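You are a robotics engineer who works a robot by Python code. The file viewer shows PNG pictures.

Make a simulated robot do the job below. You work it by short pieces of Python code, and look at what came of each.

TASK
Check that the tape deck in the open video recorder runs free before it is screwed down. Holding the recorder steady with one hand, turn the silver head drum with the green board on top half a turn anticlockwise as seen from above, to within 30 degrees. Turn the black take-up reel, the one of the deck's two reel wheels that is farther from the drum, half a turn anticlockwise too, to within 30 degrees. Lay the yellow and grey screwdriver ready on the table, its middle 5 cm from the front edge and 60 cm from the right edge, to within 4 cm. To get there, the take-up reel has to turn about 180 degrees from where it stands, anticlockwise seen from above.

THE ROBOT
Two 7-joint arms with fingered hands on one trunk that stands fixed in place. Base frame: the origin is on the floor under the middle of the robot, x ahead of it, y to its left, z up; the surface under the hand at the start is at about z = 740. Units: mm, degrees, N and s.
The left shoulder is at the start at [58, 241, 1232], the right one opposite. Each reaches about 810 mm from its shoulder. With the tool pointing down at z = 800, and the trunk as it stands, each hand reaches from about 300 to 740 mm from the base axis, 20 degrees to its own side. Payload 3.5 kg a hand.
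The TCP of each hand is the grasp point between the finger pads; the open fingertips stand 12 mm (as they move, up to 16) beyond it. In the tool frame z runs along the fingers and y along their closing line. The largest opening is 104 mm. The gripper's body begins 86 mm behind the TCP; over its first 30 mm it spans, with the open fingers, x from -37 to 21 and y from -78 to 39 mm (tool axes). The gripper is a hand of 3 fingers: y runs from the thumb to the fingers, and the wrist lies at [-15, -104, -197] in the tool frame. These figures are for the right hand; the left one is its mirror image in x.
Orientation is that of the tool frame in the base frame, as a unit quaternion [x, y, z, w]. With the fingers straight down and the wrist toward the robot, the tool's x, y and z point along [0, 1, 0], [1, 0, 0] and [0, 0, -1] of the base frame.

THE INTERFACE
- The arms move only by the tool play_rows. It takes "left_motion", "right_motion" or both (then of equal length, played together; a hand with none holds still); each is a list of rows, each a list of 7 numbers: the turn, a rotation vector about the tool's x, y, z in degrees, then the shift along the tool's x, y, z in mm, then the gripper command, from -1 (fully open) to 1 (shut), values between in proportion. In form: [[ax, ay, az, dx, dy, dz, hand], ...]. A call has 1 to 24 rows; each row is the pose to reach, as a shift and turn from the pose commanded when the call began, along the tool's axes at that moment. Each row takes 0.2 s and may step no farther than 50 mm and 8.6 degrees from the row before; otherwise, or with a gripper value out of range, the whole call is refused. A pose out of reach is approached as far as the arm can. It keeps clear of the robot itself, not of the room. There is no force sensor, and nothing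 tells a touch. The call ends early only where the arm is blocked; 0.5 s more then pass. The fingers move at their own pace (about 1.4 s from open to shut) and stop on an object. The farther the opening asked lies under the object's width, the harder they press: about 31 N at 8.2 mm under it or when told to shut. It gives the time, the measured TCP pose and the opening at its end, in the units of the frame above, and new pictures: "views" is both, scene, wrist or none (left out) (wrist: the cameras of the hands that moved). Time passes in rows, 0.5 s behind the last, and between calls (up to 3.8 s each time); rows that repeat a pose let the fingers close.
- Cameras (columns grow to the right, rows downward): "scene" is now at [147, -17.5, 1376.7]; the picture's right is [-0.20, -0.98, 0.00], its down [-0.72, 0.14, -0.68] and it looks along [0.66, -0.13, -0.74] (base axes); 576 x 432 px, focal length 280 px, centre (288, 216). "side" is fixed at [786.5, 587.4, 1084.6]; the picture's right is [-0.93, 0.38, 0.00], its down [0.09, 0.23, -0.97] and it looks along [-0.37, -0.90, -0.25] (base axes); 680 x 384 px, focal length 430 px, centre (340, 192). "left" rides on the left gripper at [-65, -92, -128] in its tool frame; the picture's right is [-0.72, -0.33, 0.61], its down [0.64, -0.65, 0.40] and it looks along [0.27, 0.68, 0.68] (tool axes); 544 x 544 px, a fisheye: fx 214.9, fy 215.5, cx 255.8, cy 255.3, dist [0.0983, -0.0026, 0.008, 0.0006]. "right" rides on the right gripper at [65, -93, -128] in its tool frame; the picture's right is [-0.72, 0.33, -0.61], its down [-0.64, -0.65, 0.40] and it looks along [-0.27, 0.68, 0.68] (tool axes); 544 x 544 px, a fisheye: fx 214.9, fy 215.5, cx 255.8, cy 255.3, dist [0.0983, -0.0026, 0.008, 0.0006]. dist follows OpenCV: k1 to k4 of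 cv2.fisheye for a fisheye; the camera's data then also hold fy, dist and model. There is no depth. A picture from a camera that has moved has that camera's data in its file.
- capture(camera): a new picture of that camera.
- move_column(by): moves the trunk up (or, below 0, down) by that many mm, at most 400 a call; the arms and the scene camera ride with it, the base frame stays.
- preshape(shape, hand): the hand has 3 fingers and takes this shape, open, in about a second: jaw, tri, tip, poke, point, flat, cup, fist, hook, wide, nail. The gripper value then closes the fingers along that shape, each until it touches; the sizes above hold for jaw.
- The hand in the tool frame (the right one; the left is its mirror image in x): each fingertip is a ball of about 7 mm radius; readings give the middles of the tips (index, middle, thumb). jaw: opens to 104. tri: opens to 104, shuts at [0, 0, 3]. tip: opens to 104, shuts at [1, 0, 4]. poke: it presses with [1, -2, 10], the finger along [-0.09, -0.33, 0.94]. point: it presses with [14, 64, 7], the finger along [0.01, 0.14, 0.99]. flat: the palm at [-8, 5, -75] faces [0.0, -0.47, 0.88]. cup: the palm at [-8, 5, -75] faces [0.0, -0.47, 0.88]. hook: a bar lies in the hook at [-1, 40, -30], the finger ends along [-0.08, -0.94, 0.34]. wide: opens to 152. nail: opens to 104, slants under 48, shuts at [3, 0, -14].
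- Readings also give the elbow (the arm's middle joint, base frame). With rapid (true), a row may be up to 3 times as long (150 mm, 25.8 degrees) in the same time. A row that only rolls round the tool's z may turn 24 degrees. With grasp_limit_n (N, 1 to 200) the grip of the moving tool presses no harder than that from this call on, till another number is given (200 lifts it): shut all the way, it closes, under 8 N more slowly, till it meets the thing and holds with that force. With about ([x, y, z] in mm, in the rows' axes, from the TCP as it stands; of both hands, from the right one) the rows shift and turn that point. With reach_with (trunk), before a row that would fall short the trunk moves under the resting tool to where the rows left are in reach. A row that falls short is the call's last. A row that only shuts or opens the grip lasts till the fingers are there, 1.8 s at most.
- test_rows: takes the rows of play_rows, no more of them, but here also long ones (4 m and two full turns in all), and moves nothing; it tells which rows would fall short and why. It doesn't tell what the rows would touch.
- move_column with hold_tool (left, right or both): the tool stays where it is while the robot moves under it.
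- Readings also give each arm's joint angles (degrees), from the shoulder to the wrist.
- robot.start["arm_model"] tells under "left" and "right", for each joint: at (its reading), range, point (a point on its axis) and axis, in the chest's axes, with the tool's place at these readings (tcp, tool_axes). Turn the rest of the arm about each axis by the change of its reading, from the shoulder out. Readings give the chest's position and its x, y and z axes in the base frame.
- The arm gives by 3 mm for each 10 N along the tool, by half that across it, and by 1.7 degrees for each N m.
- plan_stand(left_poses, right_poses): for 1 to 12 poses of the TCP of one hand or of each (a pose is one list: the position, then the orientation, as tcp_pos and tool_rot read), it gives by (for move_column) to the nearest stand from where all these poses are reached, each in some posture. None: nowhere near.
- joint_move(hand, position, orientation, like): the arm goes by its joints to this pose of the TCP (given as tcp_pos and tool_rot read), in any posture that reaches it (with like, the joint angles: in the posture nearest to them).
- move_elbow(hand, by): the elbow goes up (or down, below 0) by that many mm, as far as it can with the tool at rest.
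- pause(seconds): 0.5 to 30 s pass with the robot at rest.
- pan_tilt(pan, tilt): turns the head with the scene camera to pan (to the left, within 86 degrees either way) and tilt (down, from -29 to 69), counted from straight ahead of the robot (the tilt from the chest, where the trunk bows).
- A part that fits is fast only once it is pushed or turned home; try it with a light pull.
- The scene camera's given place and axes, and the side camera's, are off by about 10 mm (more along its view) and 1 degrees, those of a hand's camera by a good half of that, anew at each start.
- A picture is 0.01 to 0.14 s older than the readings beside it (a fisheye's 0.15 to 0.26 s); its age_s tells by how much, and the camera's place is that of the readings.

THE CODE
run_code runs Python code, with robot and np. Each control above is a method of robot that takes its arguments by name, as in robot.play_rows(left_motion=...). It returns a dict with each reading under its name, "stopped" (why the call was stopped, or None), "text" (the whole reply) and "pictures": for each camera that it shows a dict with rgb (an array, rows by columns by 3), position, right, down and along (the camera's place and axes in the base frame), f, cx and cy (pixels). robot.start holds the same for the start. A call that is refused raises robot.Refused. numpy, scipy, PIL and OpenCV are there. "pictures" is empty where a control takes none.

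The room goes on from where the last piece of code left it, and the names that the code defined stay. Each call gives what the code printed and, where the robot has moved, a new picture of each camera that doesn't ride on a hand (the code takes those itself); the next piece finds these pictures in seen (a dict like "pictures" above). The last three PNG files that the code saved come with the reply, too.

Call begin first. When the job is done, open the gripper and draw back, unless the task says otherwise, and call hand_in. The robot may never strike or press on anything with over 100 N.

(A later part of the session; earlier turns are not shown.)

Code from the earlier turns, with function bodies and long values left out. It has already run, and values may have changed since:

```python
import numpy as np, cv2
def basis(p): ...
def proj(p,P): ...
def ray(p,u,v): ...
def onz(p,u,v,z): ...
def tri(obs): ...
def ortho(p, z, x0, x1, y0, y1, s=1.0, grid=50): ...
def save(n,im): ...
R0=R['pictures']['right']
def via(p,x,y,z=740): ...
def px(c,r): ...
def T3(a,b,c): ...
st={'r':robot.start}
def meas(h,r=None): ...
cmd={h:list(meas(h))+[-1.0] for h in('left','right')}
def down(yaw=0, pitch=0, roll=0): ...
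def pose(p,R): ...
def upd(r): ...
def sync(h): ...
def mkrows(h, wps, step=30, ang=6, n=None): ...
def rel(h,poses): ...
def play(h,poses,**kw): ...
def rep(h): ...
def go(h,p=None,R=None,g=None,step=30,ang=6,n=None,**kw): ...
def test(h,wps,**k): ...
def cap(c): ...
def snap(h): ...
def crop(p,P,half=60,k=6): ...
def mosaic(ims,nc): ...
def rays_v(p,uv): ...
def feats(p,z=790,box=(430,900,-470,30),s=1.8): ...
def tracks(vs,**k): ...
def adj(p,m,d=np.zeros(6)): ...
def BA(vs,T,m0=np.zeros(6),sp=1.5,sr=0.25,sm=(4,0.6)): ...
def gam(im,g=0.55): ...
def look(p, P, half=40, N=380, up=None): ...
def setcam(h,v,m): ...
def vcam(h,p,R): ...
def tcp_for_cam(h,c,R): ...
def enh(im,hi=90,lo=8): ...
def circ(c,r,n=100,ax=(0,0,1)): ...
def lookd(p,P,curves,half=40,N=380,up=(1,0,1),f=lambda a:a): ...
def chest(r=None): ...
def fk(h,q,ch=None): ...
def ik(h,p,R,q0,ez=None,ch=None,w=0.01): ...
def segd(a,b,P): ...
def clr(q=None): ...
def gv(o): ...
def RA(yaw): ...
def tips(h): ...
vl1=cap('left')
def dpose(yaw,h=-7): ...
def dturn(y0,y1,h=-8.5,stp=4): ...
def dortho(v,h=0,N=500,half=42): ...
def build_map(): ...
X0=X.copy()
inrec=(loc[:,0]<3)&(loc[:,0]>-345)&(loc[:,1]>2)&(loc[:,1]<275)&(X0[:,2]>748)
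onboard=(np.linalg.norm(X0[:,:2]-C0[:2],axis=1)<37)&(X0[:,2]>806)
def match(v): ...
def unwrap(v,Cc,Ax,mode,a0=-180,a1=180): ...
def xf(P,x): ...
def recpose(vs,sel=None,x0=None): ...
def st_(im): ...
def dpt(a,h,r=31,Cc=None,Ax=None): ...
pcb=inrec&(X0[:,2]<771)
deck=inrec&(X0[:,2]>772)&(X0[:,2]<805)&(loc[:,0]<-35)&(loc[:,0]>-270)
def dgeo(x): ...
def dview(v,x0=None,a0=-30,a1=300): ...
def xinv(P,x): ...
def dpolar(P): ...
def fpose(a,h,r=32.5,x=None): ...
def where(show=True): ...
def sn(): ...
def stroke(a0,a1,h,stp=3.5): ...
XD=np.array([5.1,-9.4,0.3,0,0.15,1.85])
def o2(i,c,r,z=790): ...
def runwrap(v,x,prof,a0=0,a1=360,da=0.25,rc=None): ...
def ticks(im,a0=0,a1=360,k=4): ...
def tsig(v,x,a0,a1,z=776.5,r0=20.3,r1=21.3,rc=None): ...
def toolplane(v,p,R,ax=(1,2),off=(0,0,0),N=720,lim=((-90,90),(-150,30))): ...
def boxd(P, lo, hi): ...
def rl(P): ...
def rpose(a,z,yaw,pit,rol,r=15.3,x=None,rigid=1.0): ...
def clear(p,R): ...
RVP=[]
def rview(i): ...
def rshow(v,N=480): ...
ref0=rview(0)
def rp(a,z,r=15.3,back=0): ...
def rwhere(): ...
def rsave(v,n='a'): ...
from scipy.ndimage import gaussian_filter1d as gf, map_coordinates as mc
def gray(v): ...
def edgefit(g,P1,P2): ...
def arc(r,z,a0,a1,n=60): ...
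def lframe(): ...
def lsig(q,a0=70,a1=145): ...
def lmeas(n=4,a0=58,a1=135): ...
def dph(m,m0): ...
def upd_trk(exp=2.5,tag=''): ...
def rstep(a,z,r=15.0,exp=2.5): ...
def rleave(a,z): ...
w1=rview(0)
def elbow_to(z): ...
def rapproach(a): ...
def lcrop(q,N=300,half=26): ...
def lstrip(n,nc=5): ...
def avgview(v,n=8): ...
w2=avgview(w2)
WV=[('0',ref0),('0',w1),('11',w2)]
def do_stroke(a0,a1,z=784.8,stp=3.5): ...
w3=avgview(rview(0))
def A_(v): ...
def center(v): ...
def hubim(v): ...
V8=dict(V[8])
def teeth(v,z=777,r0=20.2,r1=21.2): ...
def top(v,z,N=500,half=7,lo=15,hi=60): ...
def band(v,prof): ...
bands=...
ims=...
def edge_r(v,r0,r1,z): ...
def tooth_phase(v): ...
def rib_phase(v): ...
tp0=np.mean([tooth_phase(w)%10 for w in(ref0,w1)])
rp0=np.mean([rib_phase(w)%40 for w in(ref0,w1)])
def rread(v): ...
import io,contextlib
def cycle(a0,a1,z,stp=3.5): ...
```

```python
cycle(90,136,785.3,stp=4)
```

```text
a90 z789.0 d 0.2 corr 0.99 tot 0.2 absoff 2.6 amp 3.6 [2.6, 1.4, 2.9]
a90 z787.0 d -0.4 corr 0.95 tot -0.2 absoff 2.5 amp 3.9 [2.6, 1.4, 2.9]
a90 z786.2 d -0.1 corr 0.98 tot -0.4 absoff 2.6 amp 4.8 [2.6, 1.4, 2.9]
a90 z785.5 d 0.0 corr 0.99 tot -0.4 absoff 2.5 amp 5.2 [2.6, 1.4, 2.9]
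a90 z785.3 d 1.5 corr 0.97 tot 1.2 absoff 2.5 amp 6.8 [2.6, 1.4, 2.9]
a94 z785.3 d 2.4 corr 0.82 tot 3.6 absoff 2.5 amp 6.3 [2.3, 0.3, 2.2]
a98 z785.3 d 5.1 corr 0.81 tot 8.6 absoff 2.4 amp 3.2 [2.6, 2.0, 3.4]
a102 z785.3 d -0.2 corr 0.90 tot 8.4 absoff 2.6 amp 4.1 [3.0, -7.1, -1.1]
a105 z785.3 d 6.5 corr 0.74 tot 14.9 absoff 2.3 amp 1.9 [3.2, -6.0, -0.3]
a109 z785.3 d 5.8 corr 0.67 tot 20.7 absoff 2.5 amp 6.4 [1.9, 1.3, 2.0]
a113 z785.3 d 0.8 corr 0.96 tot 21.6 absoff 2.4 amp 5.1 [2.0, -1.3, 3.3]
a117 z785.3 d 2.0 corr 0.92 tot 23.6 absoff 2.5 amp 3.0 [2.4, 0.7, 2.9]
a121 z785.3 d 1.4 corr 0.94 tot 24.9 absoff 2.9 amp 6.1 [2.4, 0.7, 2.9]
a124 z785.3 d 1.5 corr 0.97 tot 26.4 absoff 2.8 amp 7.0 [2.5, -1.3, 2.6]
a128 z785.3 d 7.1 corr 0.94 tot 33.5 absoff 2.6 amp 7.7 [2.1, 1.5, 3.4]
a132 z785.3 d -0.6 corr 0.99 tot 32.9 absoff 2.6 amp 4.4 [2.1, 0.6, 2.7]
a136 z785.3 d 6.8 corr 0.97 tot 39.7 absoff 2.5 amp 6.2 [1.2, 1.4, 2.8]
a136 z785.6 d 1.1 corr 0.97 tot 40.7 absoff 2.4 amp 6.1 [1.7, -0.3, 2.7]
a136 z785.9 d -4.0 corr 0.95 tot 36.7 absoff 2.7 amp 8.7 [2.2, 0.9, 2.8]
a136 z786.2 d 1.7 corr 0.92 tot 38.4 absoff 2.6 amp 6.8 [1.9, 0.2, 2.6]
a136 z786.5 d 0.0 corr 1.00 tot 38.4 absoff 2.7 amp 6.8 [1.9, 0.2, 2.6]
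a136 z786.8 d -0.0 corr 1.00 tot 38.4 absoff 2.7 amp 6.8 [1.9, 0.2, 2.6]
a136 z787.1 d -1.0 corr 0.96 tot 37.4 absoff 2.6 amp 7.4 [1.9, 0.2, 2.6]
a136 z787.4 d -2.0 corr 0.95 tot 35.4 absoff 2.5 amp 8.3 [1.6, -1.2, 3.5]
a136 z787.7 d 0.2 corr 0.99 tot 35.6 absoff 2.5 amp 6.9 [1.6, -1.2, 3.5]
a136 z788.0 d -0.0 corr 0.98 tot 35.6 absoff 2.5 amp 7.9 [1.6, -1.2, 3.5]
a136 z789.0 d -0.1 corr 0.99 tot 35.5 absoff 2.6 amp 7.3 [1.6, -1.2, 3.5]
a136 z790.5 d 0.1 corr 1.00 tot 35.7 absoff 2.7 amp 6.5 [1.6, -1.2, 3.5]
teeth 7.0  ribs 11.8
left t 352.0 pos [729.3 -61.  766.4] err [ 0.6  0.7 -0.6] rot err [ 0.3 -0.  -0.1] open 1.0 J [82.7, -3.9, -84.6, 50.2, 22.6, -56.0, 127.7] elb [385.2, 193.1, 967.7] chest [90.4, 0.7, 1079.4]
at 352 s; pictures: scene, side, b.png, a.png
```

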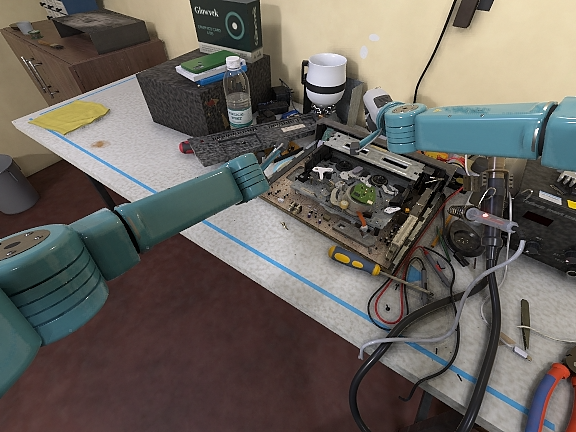

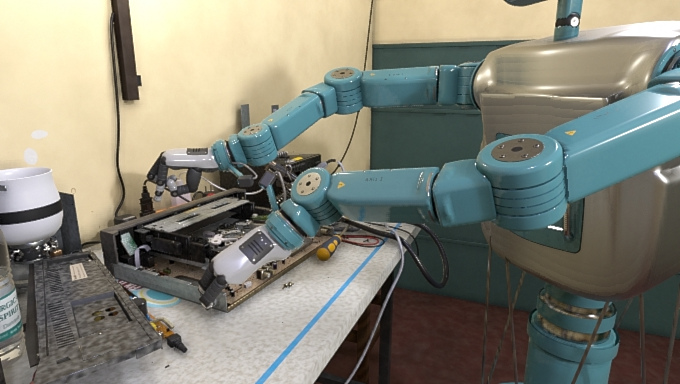

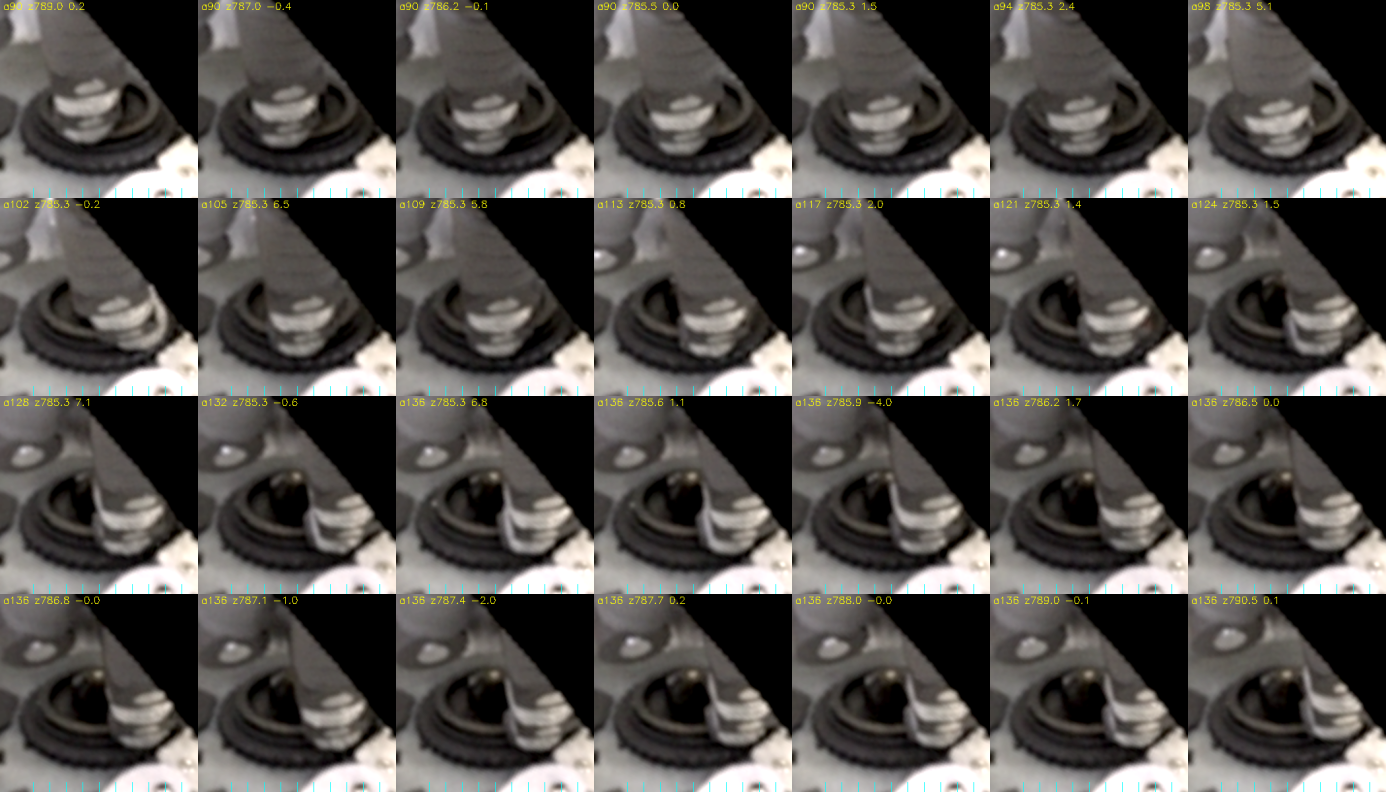

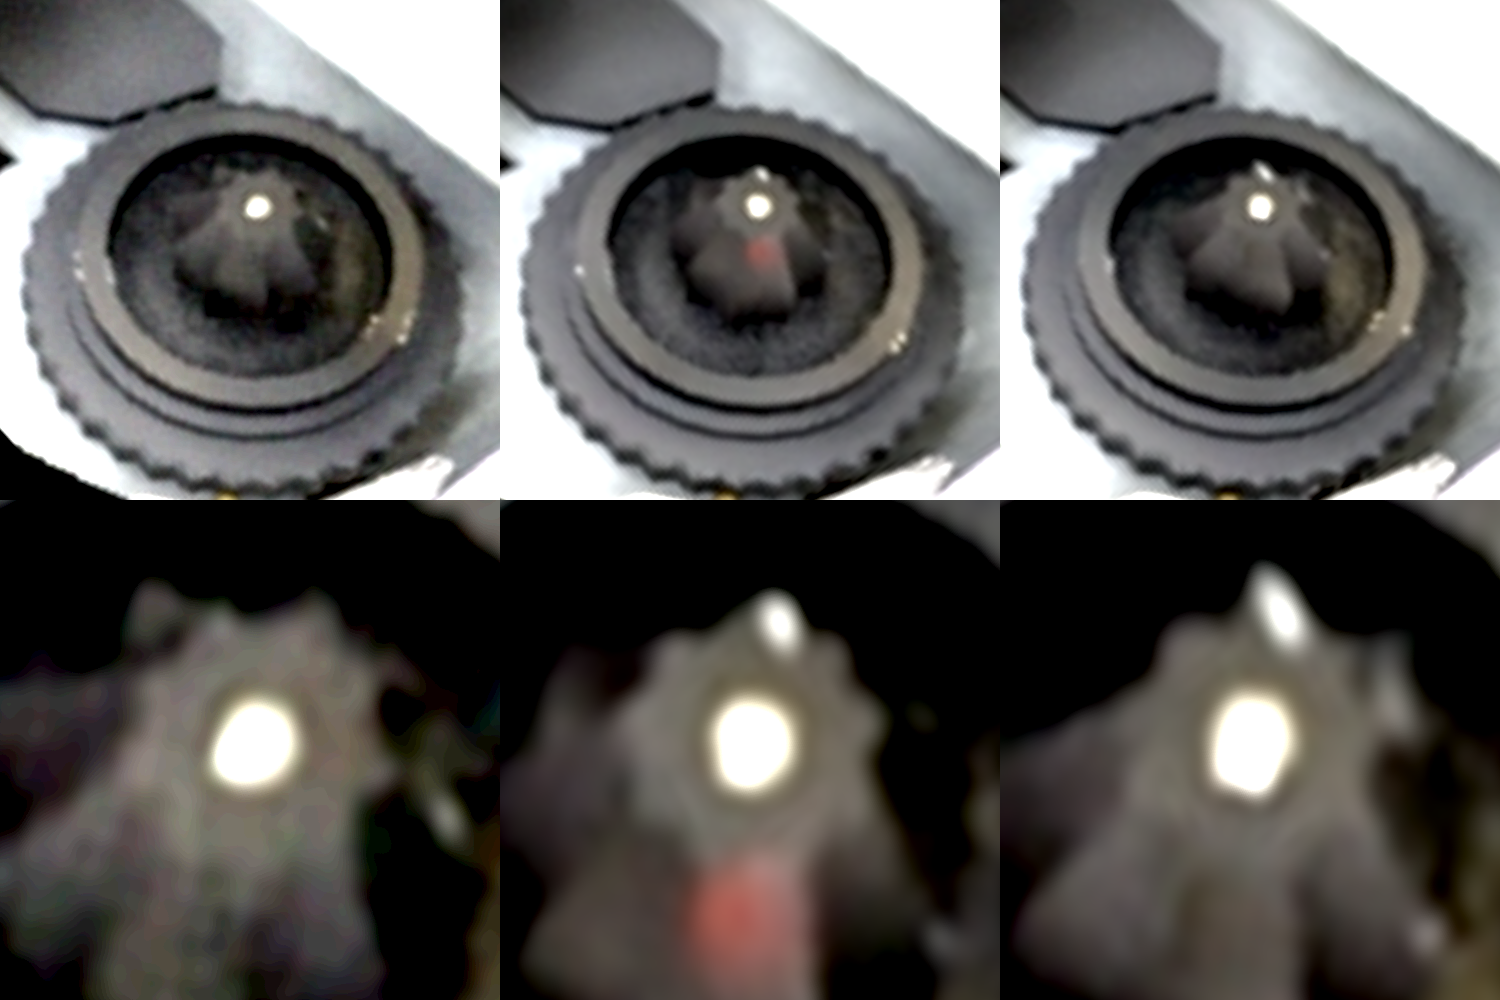

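```python
cycle(90,138,785.3,stp=4)
```

```text
a90 z789.0 d -0.1 corr 0.99 tot -0.1 absoff -2.5 amp 4.9 [1.6, -1.2, 3.5]
a90 z787.0 d -0.2 corr 0.97 tot -0.3 absoff -2.5 amp 4.3 [1.6, -1.2, 3.5]
a90 z786.2 d -0.1 corr 0.99 tot -0.4 absoff -2.5 amp 4.3 [1.6, -1.2, 3.5]
a90 z785.5 d -2.1 corr 0.92 tot -2.5 absoff -2.2 amp 4.8 [2.2, -0.2, 2.7]
a90 z785.3 d 3.1 corr 0.95 tot 0.6 absoff -2.2 amp 4.2 [2.2, -1.1, 2.7]
a94 z785.3 d 7.6 corr 0.91 tot 8.2 absoff -2.2 amp 3.7 [2.0, 3.1, 4.5]
a98 z785.3 d 2.1 corr 0.94 tot 10.3 absoff -2.3 amp 5.4 [2.9, -1.4, 2.1]
a102 z785.3 d 7.2 corr 0.94 tot 17.5 absoff -2.0 amp 6.6 [2.3, -0.5, 2.9]
a106 z785.3 d 4.1 corr 0.94 tot 21.5 absoff -2.4 amp 7.4 [1.6, 1.8, 4.1]
a110 z785.3 d 0.8 corr 0.96 tot 22.3 absoff -2.1 amp 5.0 [1.5, 1.4, 2.2]
a114 z785.3 d 8.4 corr 0.97 tot 30.7 absoff -2.3 amp 7.5 [3.3, -1.9, 1.7]
a118 z785.3 d -0.3 corr 0.99 tot 30.4 absoff -2.2 amp 6.8 [1.7, -0.3, 2.8]
a122 z785.3 d -0.5 corr 0.97 tot 29.9 absoff -2.3 amp 5.4 [1.7, -0.3, 2.8]
a126 z785.3 d 4.4 corr 0.93 tot 34.3 absoff -2.4 amp 6.1 [1.7, -0.3, 2.8]
a130 z785.3 d 6.6 corr 0.95 tot 40.9 absoff -2.4 amp 4.2 [2.2, 1.4, 3.4]
a134 z785.3 d 7.4 corr 0.94 tot 48.3 absoff -2.1 amp 7.5 [1.0, 1.9, 4.0]
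a138 z785.3 d 7.6 corr 0.88 tot 55.9 absoff -2.4 amp 6.1 [2.1, 1.0, 3.1]
a138 z785.6 d -1.1 corr 0.99 tot 54.7 absoff -2.4 amp 6.1 [3.0, -2.2, 1.4]
a138 z785.9 d 5.1 corr 0.94 tot 59.9 absoff -2.3 amp 6.7 [2.1, -0.4, 2.8]
a138 z786.2 d -3.5 corr 0.94 tot 56.4 absoff -2.6 amp 3.5 [2.1, -0.4, 2.8]
a138 z786.5 d -0.8 corr 0.99 tot 55.6 absoff -2.6 amp 3.2 [2.2, -0.9, 2.9]
a138 z786.8 d -4.4 corr 0.90 tot 51.2 absoff -2.3 amp 6.5 [1.6, 0.0, 3.0]
a138 z787.1 d -0.1 corr 1.00 tot 51.1 absoff -2.3 amp 6.9 [1.6, 0.0, 3.0]
a138 z787.4 d 0.0 corr 0.99 tot 51.1 absoff -2.3 amp 6.9 [1.6, 0.0, 3.0]
a138 z787.7 d -0.0 corr 0.99 tot 51.0 absoff -2.3 amp 7.1 [1.6, 0.0, 3.0]
a138 z788.0 d 0.1 corr 0.97 tot 51.2 absoff -2.3 amp 7.8 [1.6, 0.0, 3.0]
a138 z789.0 d 0.3 corr 0.99 tot 51.5 absoff -2.2 amp 7.7 [1.6, 0.0, 3.0]
a138 z790.5 d -0.3 corr 0.99 tot 51.1 absoff -2.1 amp 6.7 [1.6, 0.0, 3.0]
teeth 7.1  ribs 6.9
left t 388.0 pos [729.7 -61.  766.4] err [ 1.   0.7 -0.6] rot err [ 0.3 -0.  -0.1] open 1.5 J [82.6, -3.8, -84.3, 50.3, 22.5, -56.2, 127.5] elb [388.4, 192.1, 968.0] chest [90.5, 0.8, 1079.4]
at 388 s; pictures: scene, side, b.png, a.png
```

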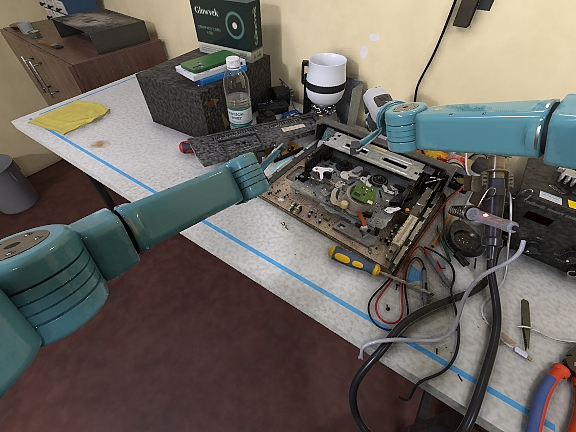

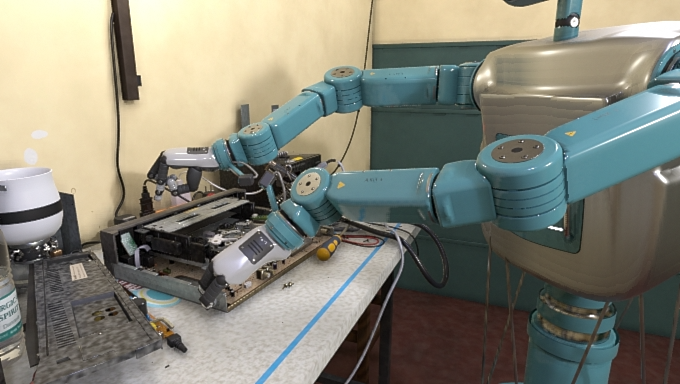

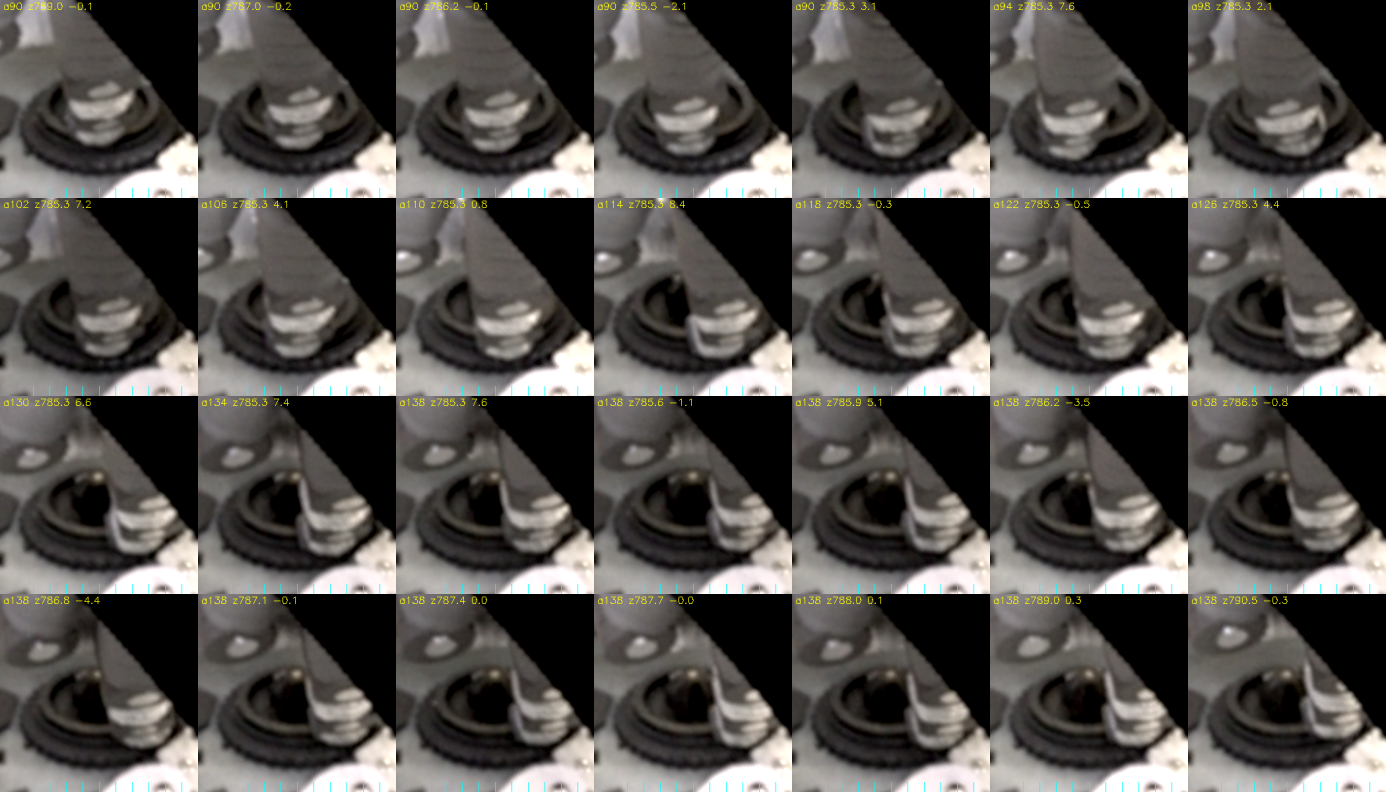

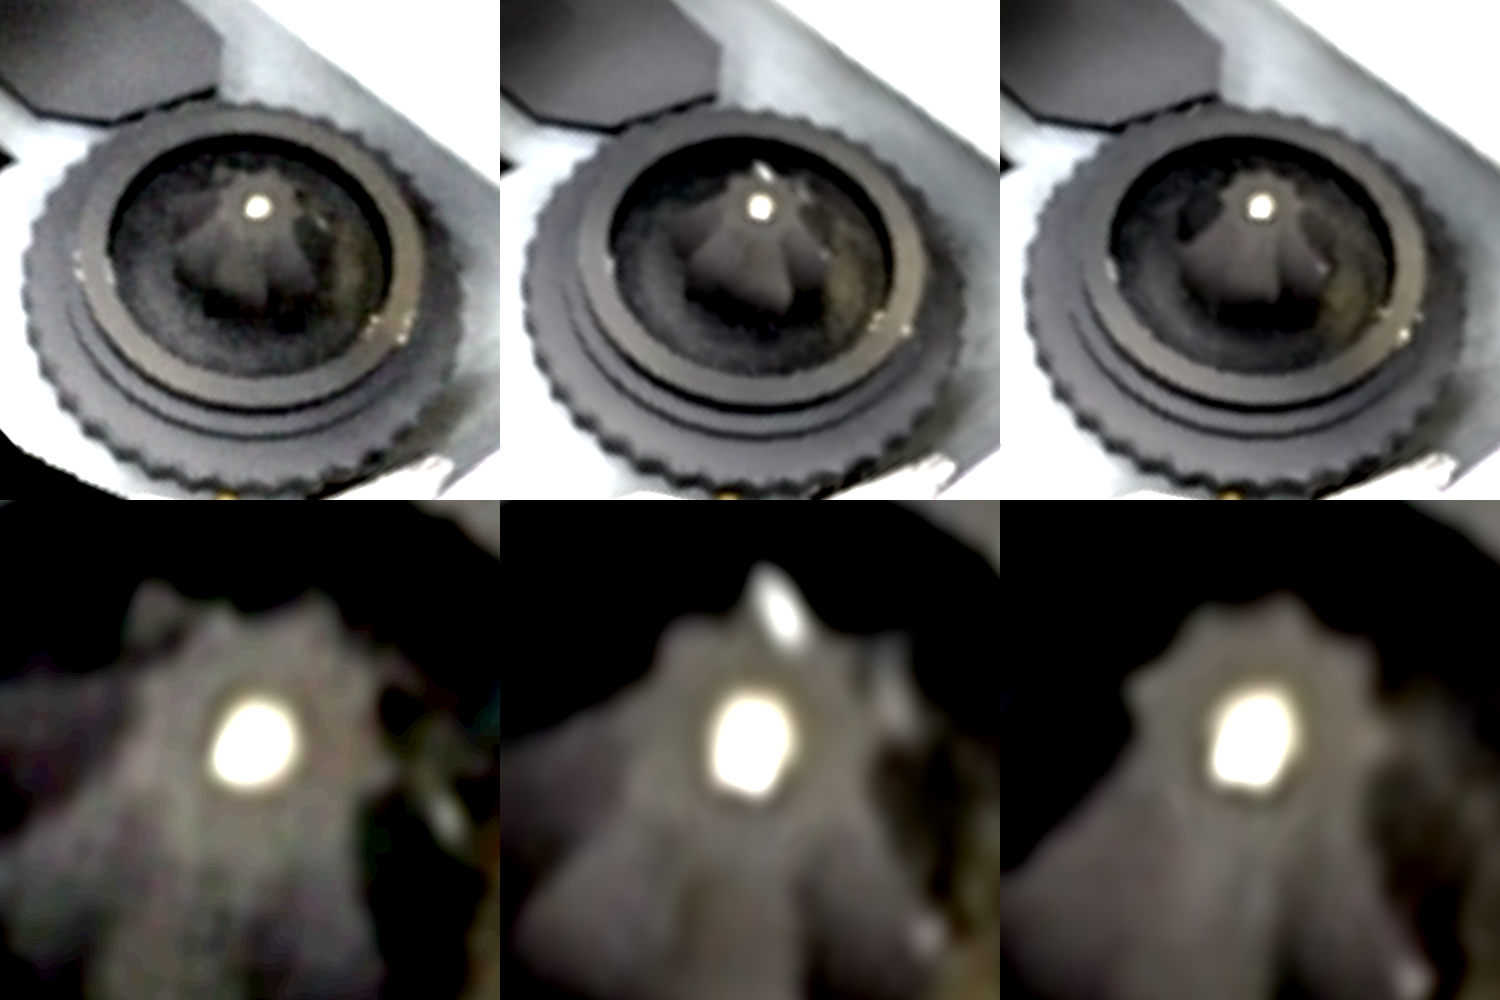

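```python
go('right',RVP[0][0]+[-40,20,55],RVP[0][1],step=20);elbow_to(1100)
go('right',[660,-290,915],down(0),step=20);upd(robot.pause(seconds=0.5));va=sn()
xa=recpose([va],deck|onboard,XD);xb=recpose([va],pcb,XD*0.5);xc=recpose([va],~inrec&(X0[:,2]<800))
go('right',[570,-270,915],down(0),step=20);upd(robot.pause(seconds=0.5));vb_=sn();print(clr())
xa=recpose([vb_],deck|onboard,XD);xb=recpose([vb_],pcb,XD*0.5);xc=recpose([vb_],~inrec&(X0[:,2]<800))
vl=cap('left')
save('a',mosaic([gam(look(q,[722,-135,770],45,650,up=(0,0,1)),0.75) for q in(vl1,vl)],2))
save('b',gam(ortho(vb_,755,340,640,-360,-40,3.2,grid=20),0.8))
```

```text
right t 389.2 pos [ 754.6 -319.3  915. ] err [-4.4 -0.2  1.7] rot err [ 0.1 -0.   0.2] open 0.0 J [113.4, 45.2, -115.2, 89.0, 13.9, -50.9, 87.9] elb [337.8, -436.7, 1096.5] chest [88.7, 0.1, 1079.7]
elbow [337.8, -436.7, 1096.5] clr 174
right t 391.0 pos [ 656.5 -290.   915.4] err [-3.5  0.   0.4] rot err [-0.1  0.1  0.2] open 0.0 J [126.7, 48.8, -115.6, 90.6, 77.8, -53.9, 47.8] elb [314.0, -453.7, 1146.3] chest [88.6, 0.2, 1079.8]
inl 131 / 175 med 0.43 x [6.56, -8.7, -0.22, -0.03, 0.09, 1.54]
inl 58 / 76 med 0.29 x [3.81, -4.51, -0.16, -0.02, 0.02, 0.8]
inl 167 / 227 med 0.42 x [5.4, -5.55, 3.12, 0.46, 1.23, 1.03]
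right t 393.0 pos [ 564.9 -269.9  915.4] err [-5.1  0.1  0.4] rot err [-0.2  0.   0. ] open 0.0 J [132.3, 59.0, -117.5, 115.8, 68.4, -61.1, 63.5] elb [268.5, -487.0, 1148.5] chest [89.5, -0.3, 1082.9]
186.5248398680396
inl 49 / 76 med 0.57 x [5.12, -8.73, -0.43, -0.25, -0.2, 1.49]
inl 30 / 49 med 0.6 x [2.59, -4.87, -0.74, 0.2, -0.02, 0.79]
inl 144 / 208 med 0.31 x [-1.01, -1.05, -0.0, 0.05, 0.1, -0.08]
at 393 s; pictures: scene, side, a.png, b.png
```

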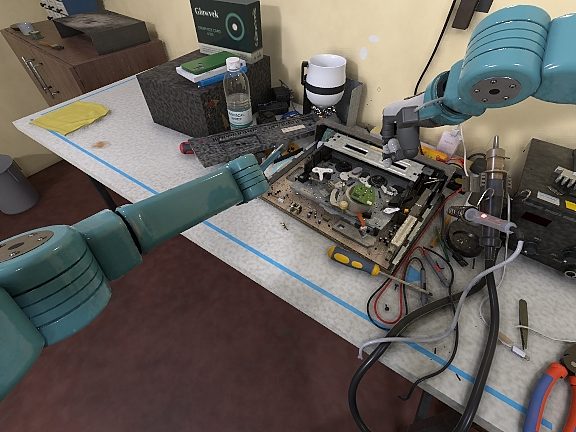

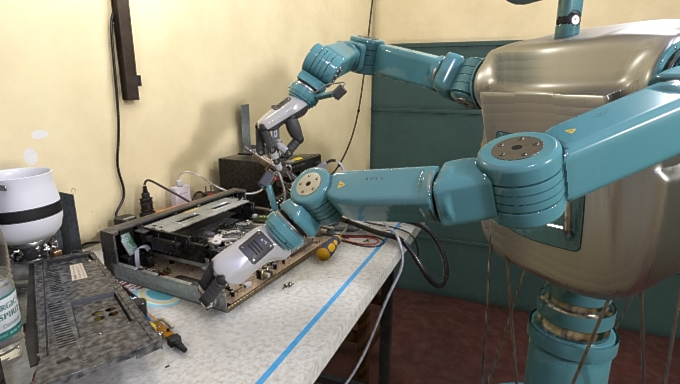

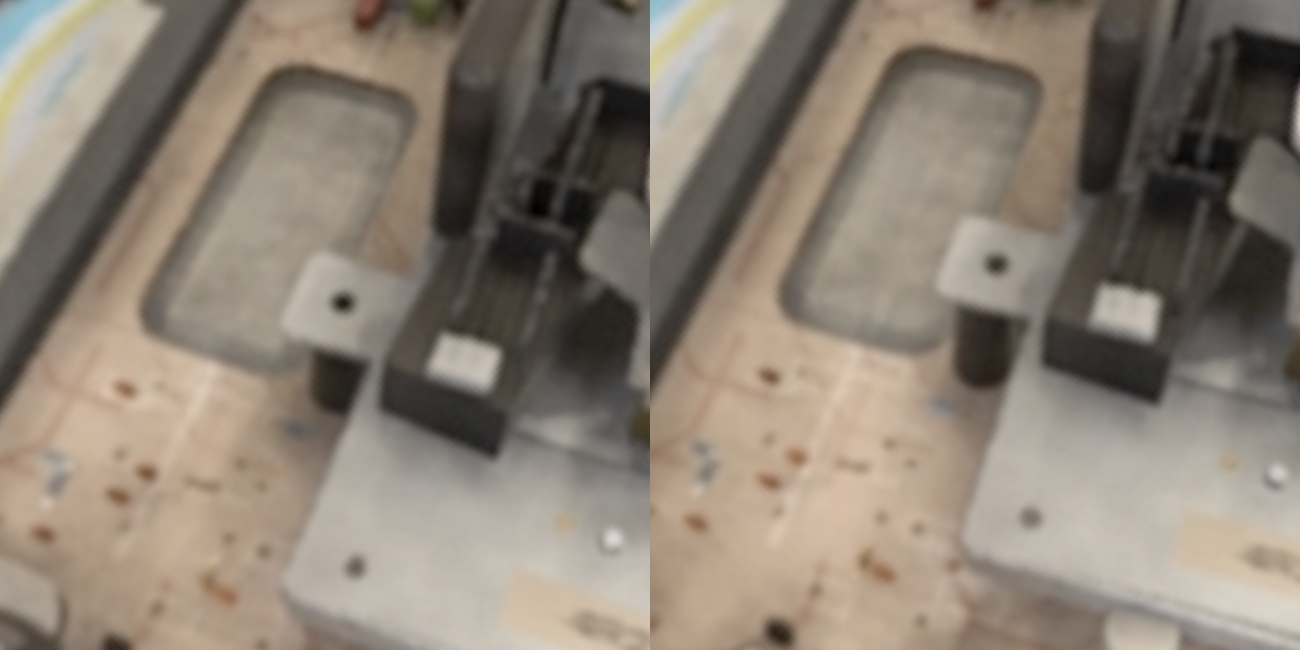

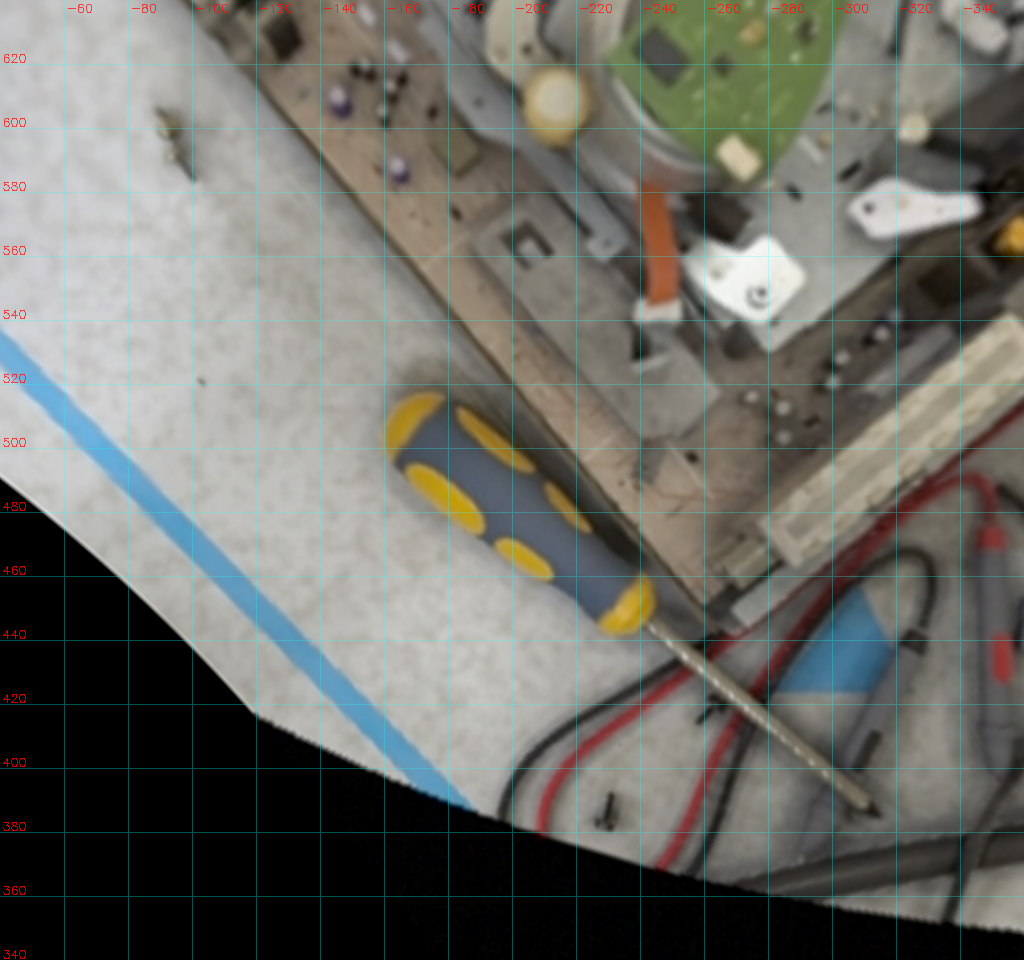

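```python
sync('right');sync('left')
go('left',g=gv(36),n=4);go('left',n=2);print(st['r']['left_fingertips'])
p,R=cmd['left'][:2]
go('left',p-50*R.apply([0,0,1]),step=10)
go('left',p-90*R.apply([0,0,1])+[0,0,50],step=20)
go('left',[540,260,1000],down(20,0,-20))
SV=[vb_]
for p_,y in(([560,-210,900],0),([510,-280,900],-30),([450,-250,900],-10)):
    test('right',[(p_,down(y),None)])
    go('right',p_,down(y),step=20);print(clr());upd(robot.pause(seconds=0.5));SV.append(sn())
save('a',mosaic([gam(ortho(v,754,360,540,-330,-140,3.6,grid=10),0.8) for v in SV],2))
R0c=vcam('right',*meas('right',robot.start));R0c['rgb']=R0['rgb']
save('b',ortho(R0c,740,50,750,-650,150,1.4))
```

```text
left t 395.9 pos [729.6 -60.9 766.5] err [0.  0.1 0. ] rot err [-0.   0.2 -0.1] open 35.7 J [82.2, -4.3, -84.4, 49.0, 22.5, -55.2, 127.3] elb [384.9, 188.6, 966.7] chest [89.3, -0.4, 1082.9]
left t 396.4 pos [729.6 -60.9 766.5] err [0.  0.1 0. ] rot err [-0.   0.2 -0.1] open 35.8 J [82.2, -4.3, -84.4, 49.0, 22.5, -55.2, 127.3] elb [384.9, 188.6, 966.7] chest [89.3, -0.4, 1082.9]
[[-5.9, 25.1, 4.4], [10.9, 24.7, 3.4], [0.0, -25.9, 3.3]]
left t 397.8 pos [710.9 -35.6 804.5] err [ 0.  -0.8 -0.2] rot err [-0.1  0.1 -0.1] open 36.0 J [83.8, 5.6, -82.2, 68.3, 23.2, -65.4, 128.1] elb [392.8, 244.1, 973.7] chest [89.3, -0.4, 1082.9]
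left t 399.2 pos [694.7 -14.9 883.8] err [-1.2 -1.1 -1.5] rot err [-0.   0.2 -0.1] open 36.0 J [90.6, 12.1, -78.2, 82.1, 30.0, -76.0, 125.7] elb [402.1, 275.3, 1007.3] chest [90.6, 0.7, 1079.3]
left t 402.0 pos [ 543.1  260.2 1000.3] err [3.1 0.2 0.3] rot err [0.  0.3 0.1] open 36.0 J [104.7, 67.0, -67.5, 122.6, 70.5, -82.6, 81.2] elb [252.1, 508.7, 1086.0] chest [91.7, -0.2, 1078.4]
every row is in reach
right fingertips at the last pose, as now bent (base frame): [[560.0, -207.0, 897.0], [557.0, -218.0, 947.0], [558.0, -203.0, 941.0]]
right t 403.2 pos [ 560.8 -210.6  899.8] err [ 0.8 -0.6 -0.2] rot err [-0.2  0.   0. ] open 0.0 J [130.6, 49.6, -117.3, 118.1, 64.9, -63.1, 76.1] elb [305.6, -452.7, 1158.2] chest [89.3, 1.0, 1079.9]
230.81134630919354
every row is in reach
right fingertips at the last pose, as now bent (base frame): [[511.0, -277.0, 897.0], [503.0, -285.0, 946.0], [512.0, -273.0, 941.0]]
right t 405.1 pos [ 510.2 -278.4  899.4] err [ 0.2  1.6 -0.6] rot err [0.5 0.  0. ] open 0.0 J [132.7, 56.9, -118.9, 128.5, 62.3, -83.4, 103.2] elb [277.2, -476.7, 1154.2] chest [87.9, -0.1, 1083.0]
149.82556116545226
every row is in reach
right fingertips at the last pose, as now bent (base frame): [[450.0, -247.0, 897.0], [446.0, -258.0, 947.0], [449.0, -243.0, 941.0]]
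right t 406.8 pos [ 450.5 -248.5  900.4] err [0.5 1.5 0.4] rot err [ 0.2 -0.  -0.1] open 0.0 J [135.3, 64.8, -119.3, 143.3, 59.5, -78.3, 92.2] elb [246.6, -502.8, 1145.8] chest [88.5, 0.2, 1083.9]
158.73727058025364
at 407 s; pictures: scene, side, a.png, b.png
```

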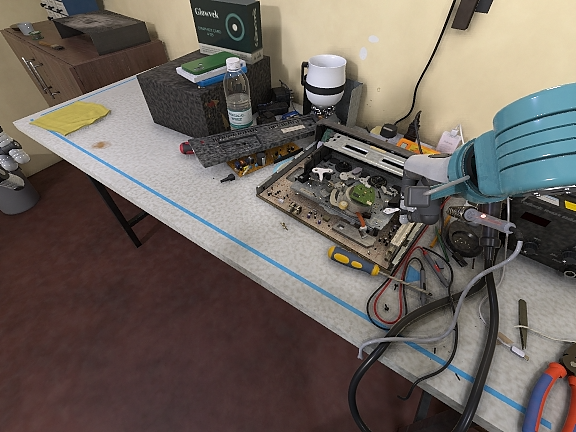

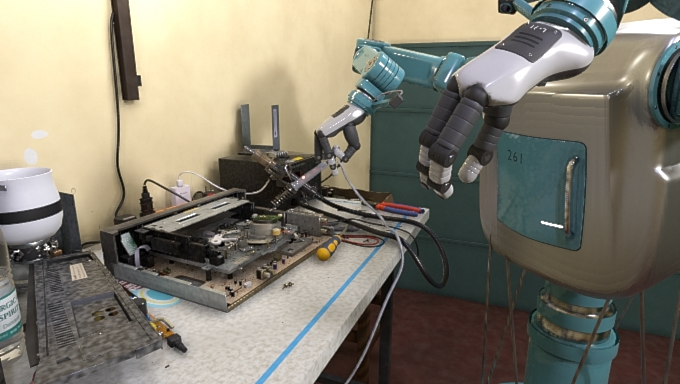

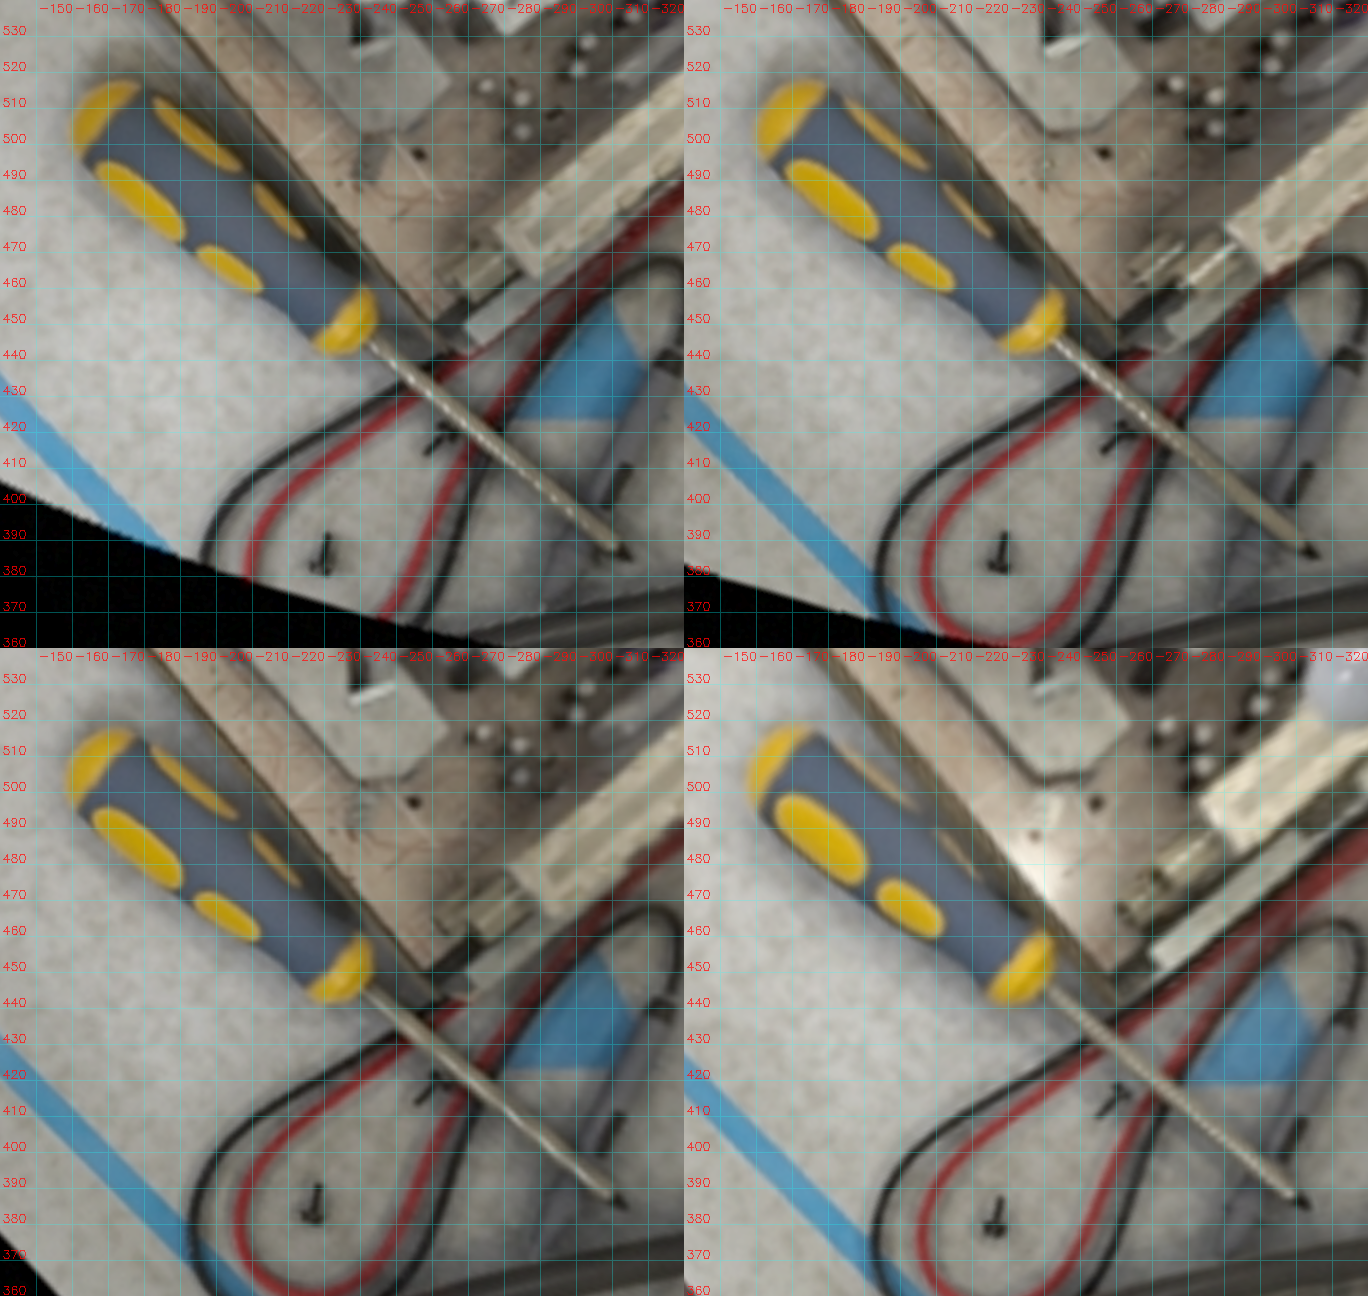

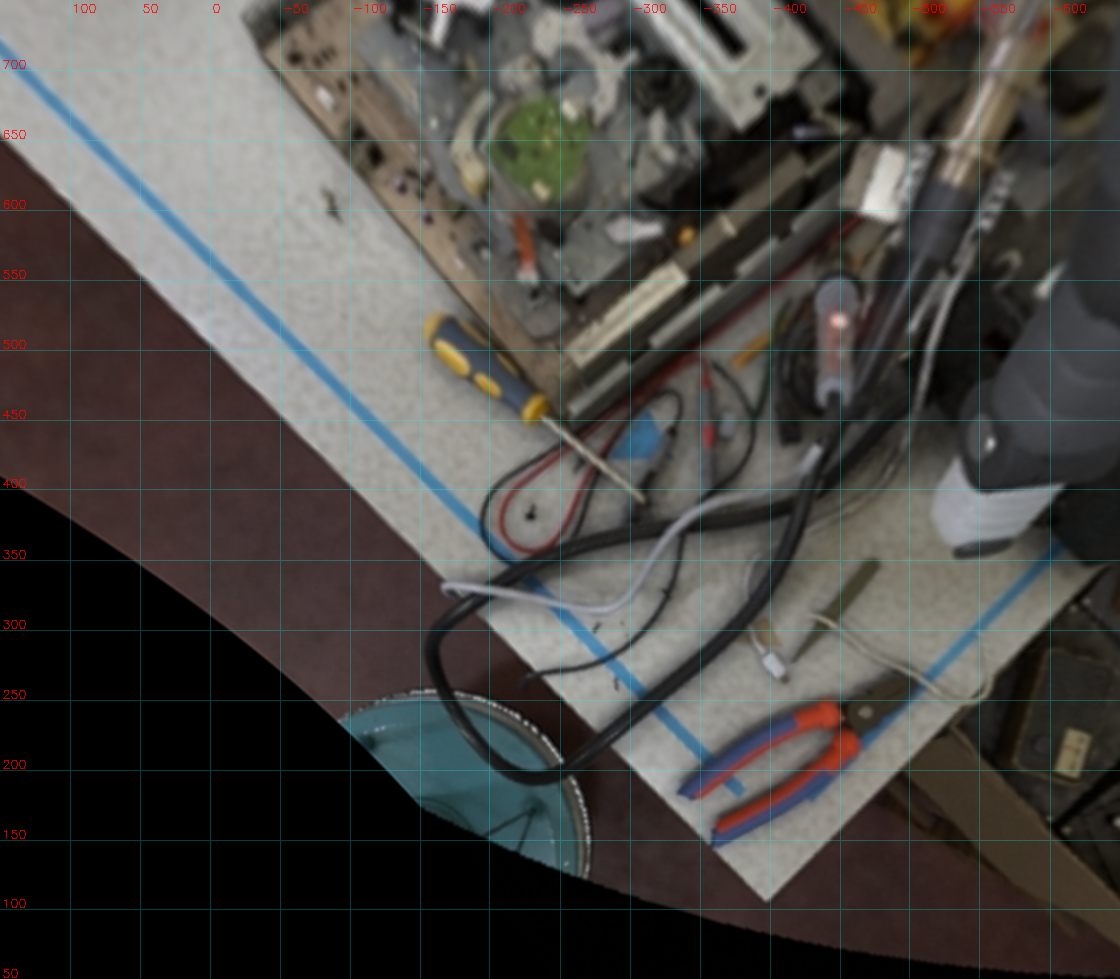

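```python
go('right',[530,-200,900],down(-25,-5,0),step=20)
r=upd(robot.preshape(shape='jaw',hand='right'));cmd['right'][2]=-1
upd(robot.pause(seconds=1.5));print(st['r']['right_fingertips'])
BUTT=np.array([513,-163.5,754.]);TIP=np.array([384.5,-314.5,754.]);SA=(BUTT-TIP)/np.linalg.norm(BUTT-TIP);MID=(BUTT+TIP)/2
GP=BUTT-34*SA;RG=down(-40.4,-10,0);TG=GP+[0,0,0.8]-3.7*RG.apply([0,0,1])
TA=np.array([0.7071,0.7071,0]);TB=np.array([0.7071,-0.7071,0]);COR=np.array([106,-397,754.]);TGT=COR+600*TA+50*TB
RP=down(-45,-10,0);PM=TGT-10*TA
TP=PM+(np.linalg.norm(GP-MID))*TA+[0,0,0.8]-3.7*RP.apply([0,0,1]);print(TG,TP)
for p,R in((TG,RG),(TP,RP)):
    for ez in(1000,1050,1100):
        q,e,pts=ik('right',p,R,np.array(st['r']['right_joint angles']),ez=ez);print(q,round(e,1),pts[3],pts[5],round(clr(q)))
test('right',[(TG+[0,0,60],RG,None),(TG,RG,None),(TG+[0,0,80],RG,None),(TP+[0,0,80],RP,None),(TP,RP,None)],step=50,ang=8)
```

```text
right t 409.0 pos [ 530.5 -197.7  901.8] err [0.5 2.3 1.8] rot err [ 0.2 -0.1  0.2] open 0.0 J [127.0, 40.8, -115.4, 125.3, 58.3, -85.9, 112.3] elb [335.8, -415.8, 1168.5] chest [86.9, 0.5, 1088.8]
[[4.6, 54.3, 4.3], [-11.2, 59.2, 4.5], [0.2, -60.1, 0.6]]
[ 490.5 -189.   758.4] [604.1  31.3 758.4]
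[  87.2   33.5 -103.4  121.5   30.7 -110.5  129.5] 0.0 [ 360.1 -383.1 1000.7] [ 376.3 -111.6  934.6] 109
[  99.6   29.6 -117.2  121.5   39.6 -103.6  139.8] 0.0 [ 379.6 -366.5 1050.2] [ 376.3 -111.6  934.6] 154
[ 110.7   22.9 -129.9  121.5   47.3  -94.7  149.2] 0.0 [ 393.  -337.  1099.7] [ 376.3 -111.6  934.6] 200
[ 87.6 -16.9 -98.7  50.1  38.  -98.1 116.1] 0.0 [ 374.2 -125.2 1001.2] [496.5 117.6 934.6] 291
[  99.4  -21.  -121.9   50.1   65.   -88.1  124.1] 0.0 [ 377.1 -109.  1047.4] [496.5 117.5 934.6] 325
[  99.9  -21.  -122.6   50.5   65.8  -87.6  124.4] 0.5 [ 377.4 -109.2 1049.3] [496.3 116.9 934.9] 326
every row is in reach
right fingertips at the last pose, as now bent (base frame): [[647.0, -2.0, 764.0], [639.0, -17.0, 765.0], [564.0, 74.0, 747.0]]
at 412 s; pictures: scene, side
```

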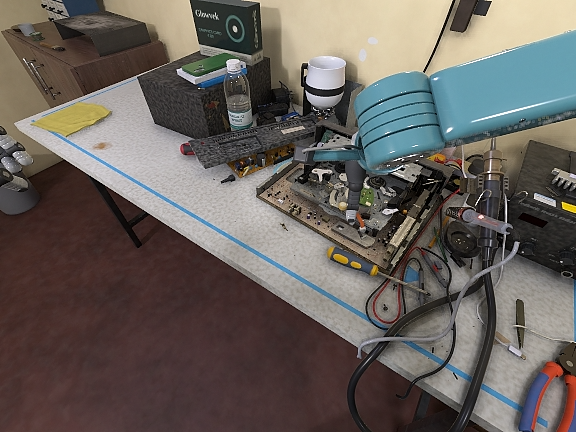

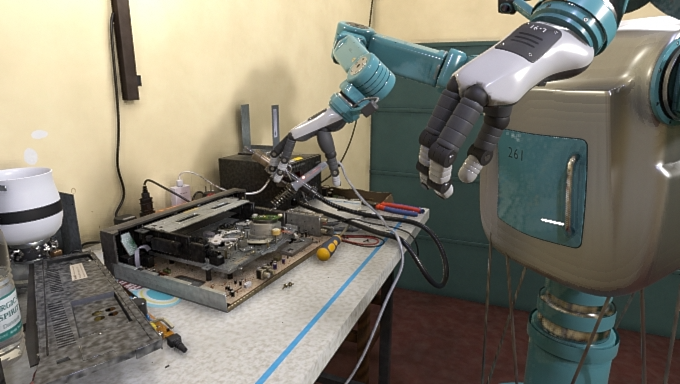

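```python
sync('left');go('left',[480,400,1030],down(20,0,-10))
sync('right');go('right',TG+[0,0,100],RG,gv(42),step=20);go('right',n=2)
zG=RG.apply([0,0,1])
go('right',TG+[0,0,32],RG,step=15);print(clr(),st['r']['right_fingertips'],tips('right'))
v=sn();axl=TIP+np.linspace(0,198,34)[:,None]*SA
save('a',lookd(v,GP+[0,0,10],[(axl,(255,0,0)),(tips('right'),(0,255,0))],70,800,up=(0,0,1),f=lambda a:gam(a,0.8)))
```

```text
left t 415.6 pos [ 480.3  400.6 1030.2] err [0.3 0.6 0.2] rot err [-0.3 -0.  -0.1] open 36.0 J [104.9, 86.5, -62.0, 120.1, 80.3, -85.7, 55.6] elb [146.0, 540.6, 1098.5] chest [86.9, 0.5, 1088.8]
right t 416.7 pos [ 490.5 -190.6  857.3] err [ 0.  -1.6 -1.1] rot err [ 0.1  0.1 -0.1] open 51.4 J [118.9, 30.3, -116.6, 128.7, 57.3, -102.8, 139.0] elb [370.5, -370.1, 1141.9] chest [86.8, 0.4, 1088.9]
right t 417.5 pos [ 490.4 -190.5  857.3] err [-0.1 -1.5 -1.1] rot err [ 0.2  0.3 -0.1] open 41.5 J [118.9, 30.4, -116.6, 128.7, 57.3, -102.7, 138.8] elb [370.5, -370.1, 1141.9] chest [86.9, 0.5, 1088.9]
right t 419.0 pos [ 490.7 -189.1  788.8] err [ 0.2 -0.1 -1.6] rot err [ 0.1  0.1 -0.1] open 41.4 J [111.6, 27.0, -123.4, 124.7, 48.9, -99.3, 144.3] elb [385.6, -356.9, 1102.8] chest [87.3, -0.1, 1087.1]
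201.0166133335352 [[6.3, 27.4, 4.1], [-10.9, 28.4, 4.0], [-0.5, -29.6, 3.3]] [[ 515.8 -202.3  789.5]
 [ 505.4 -216.   789.7]
 [ 468.6 -170.9  780.5]]
at 419 s; pictures: scene, side, a.png
```

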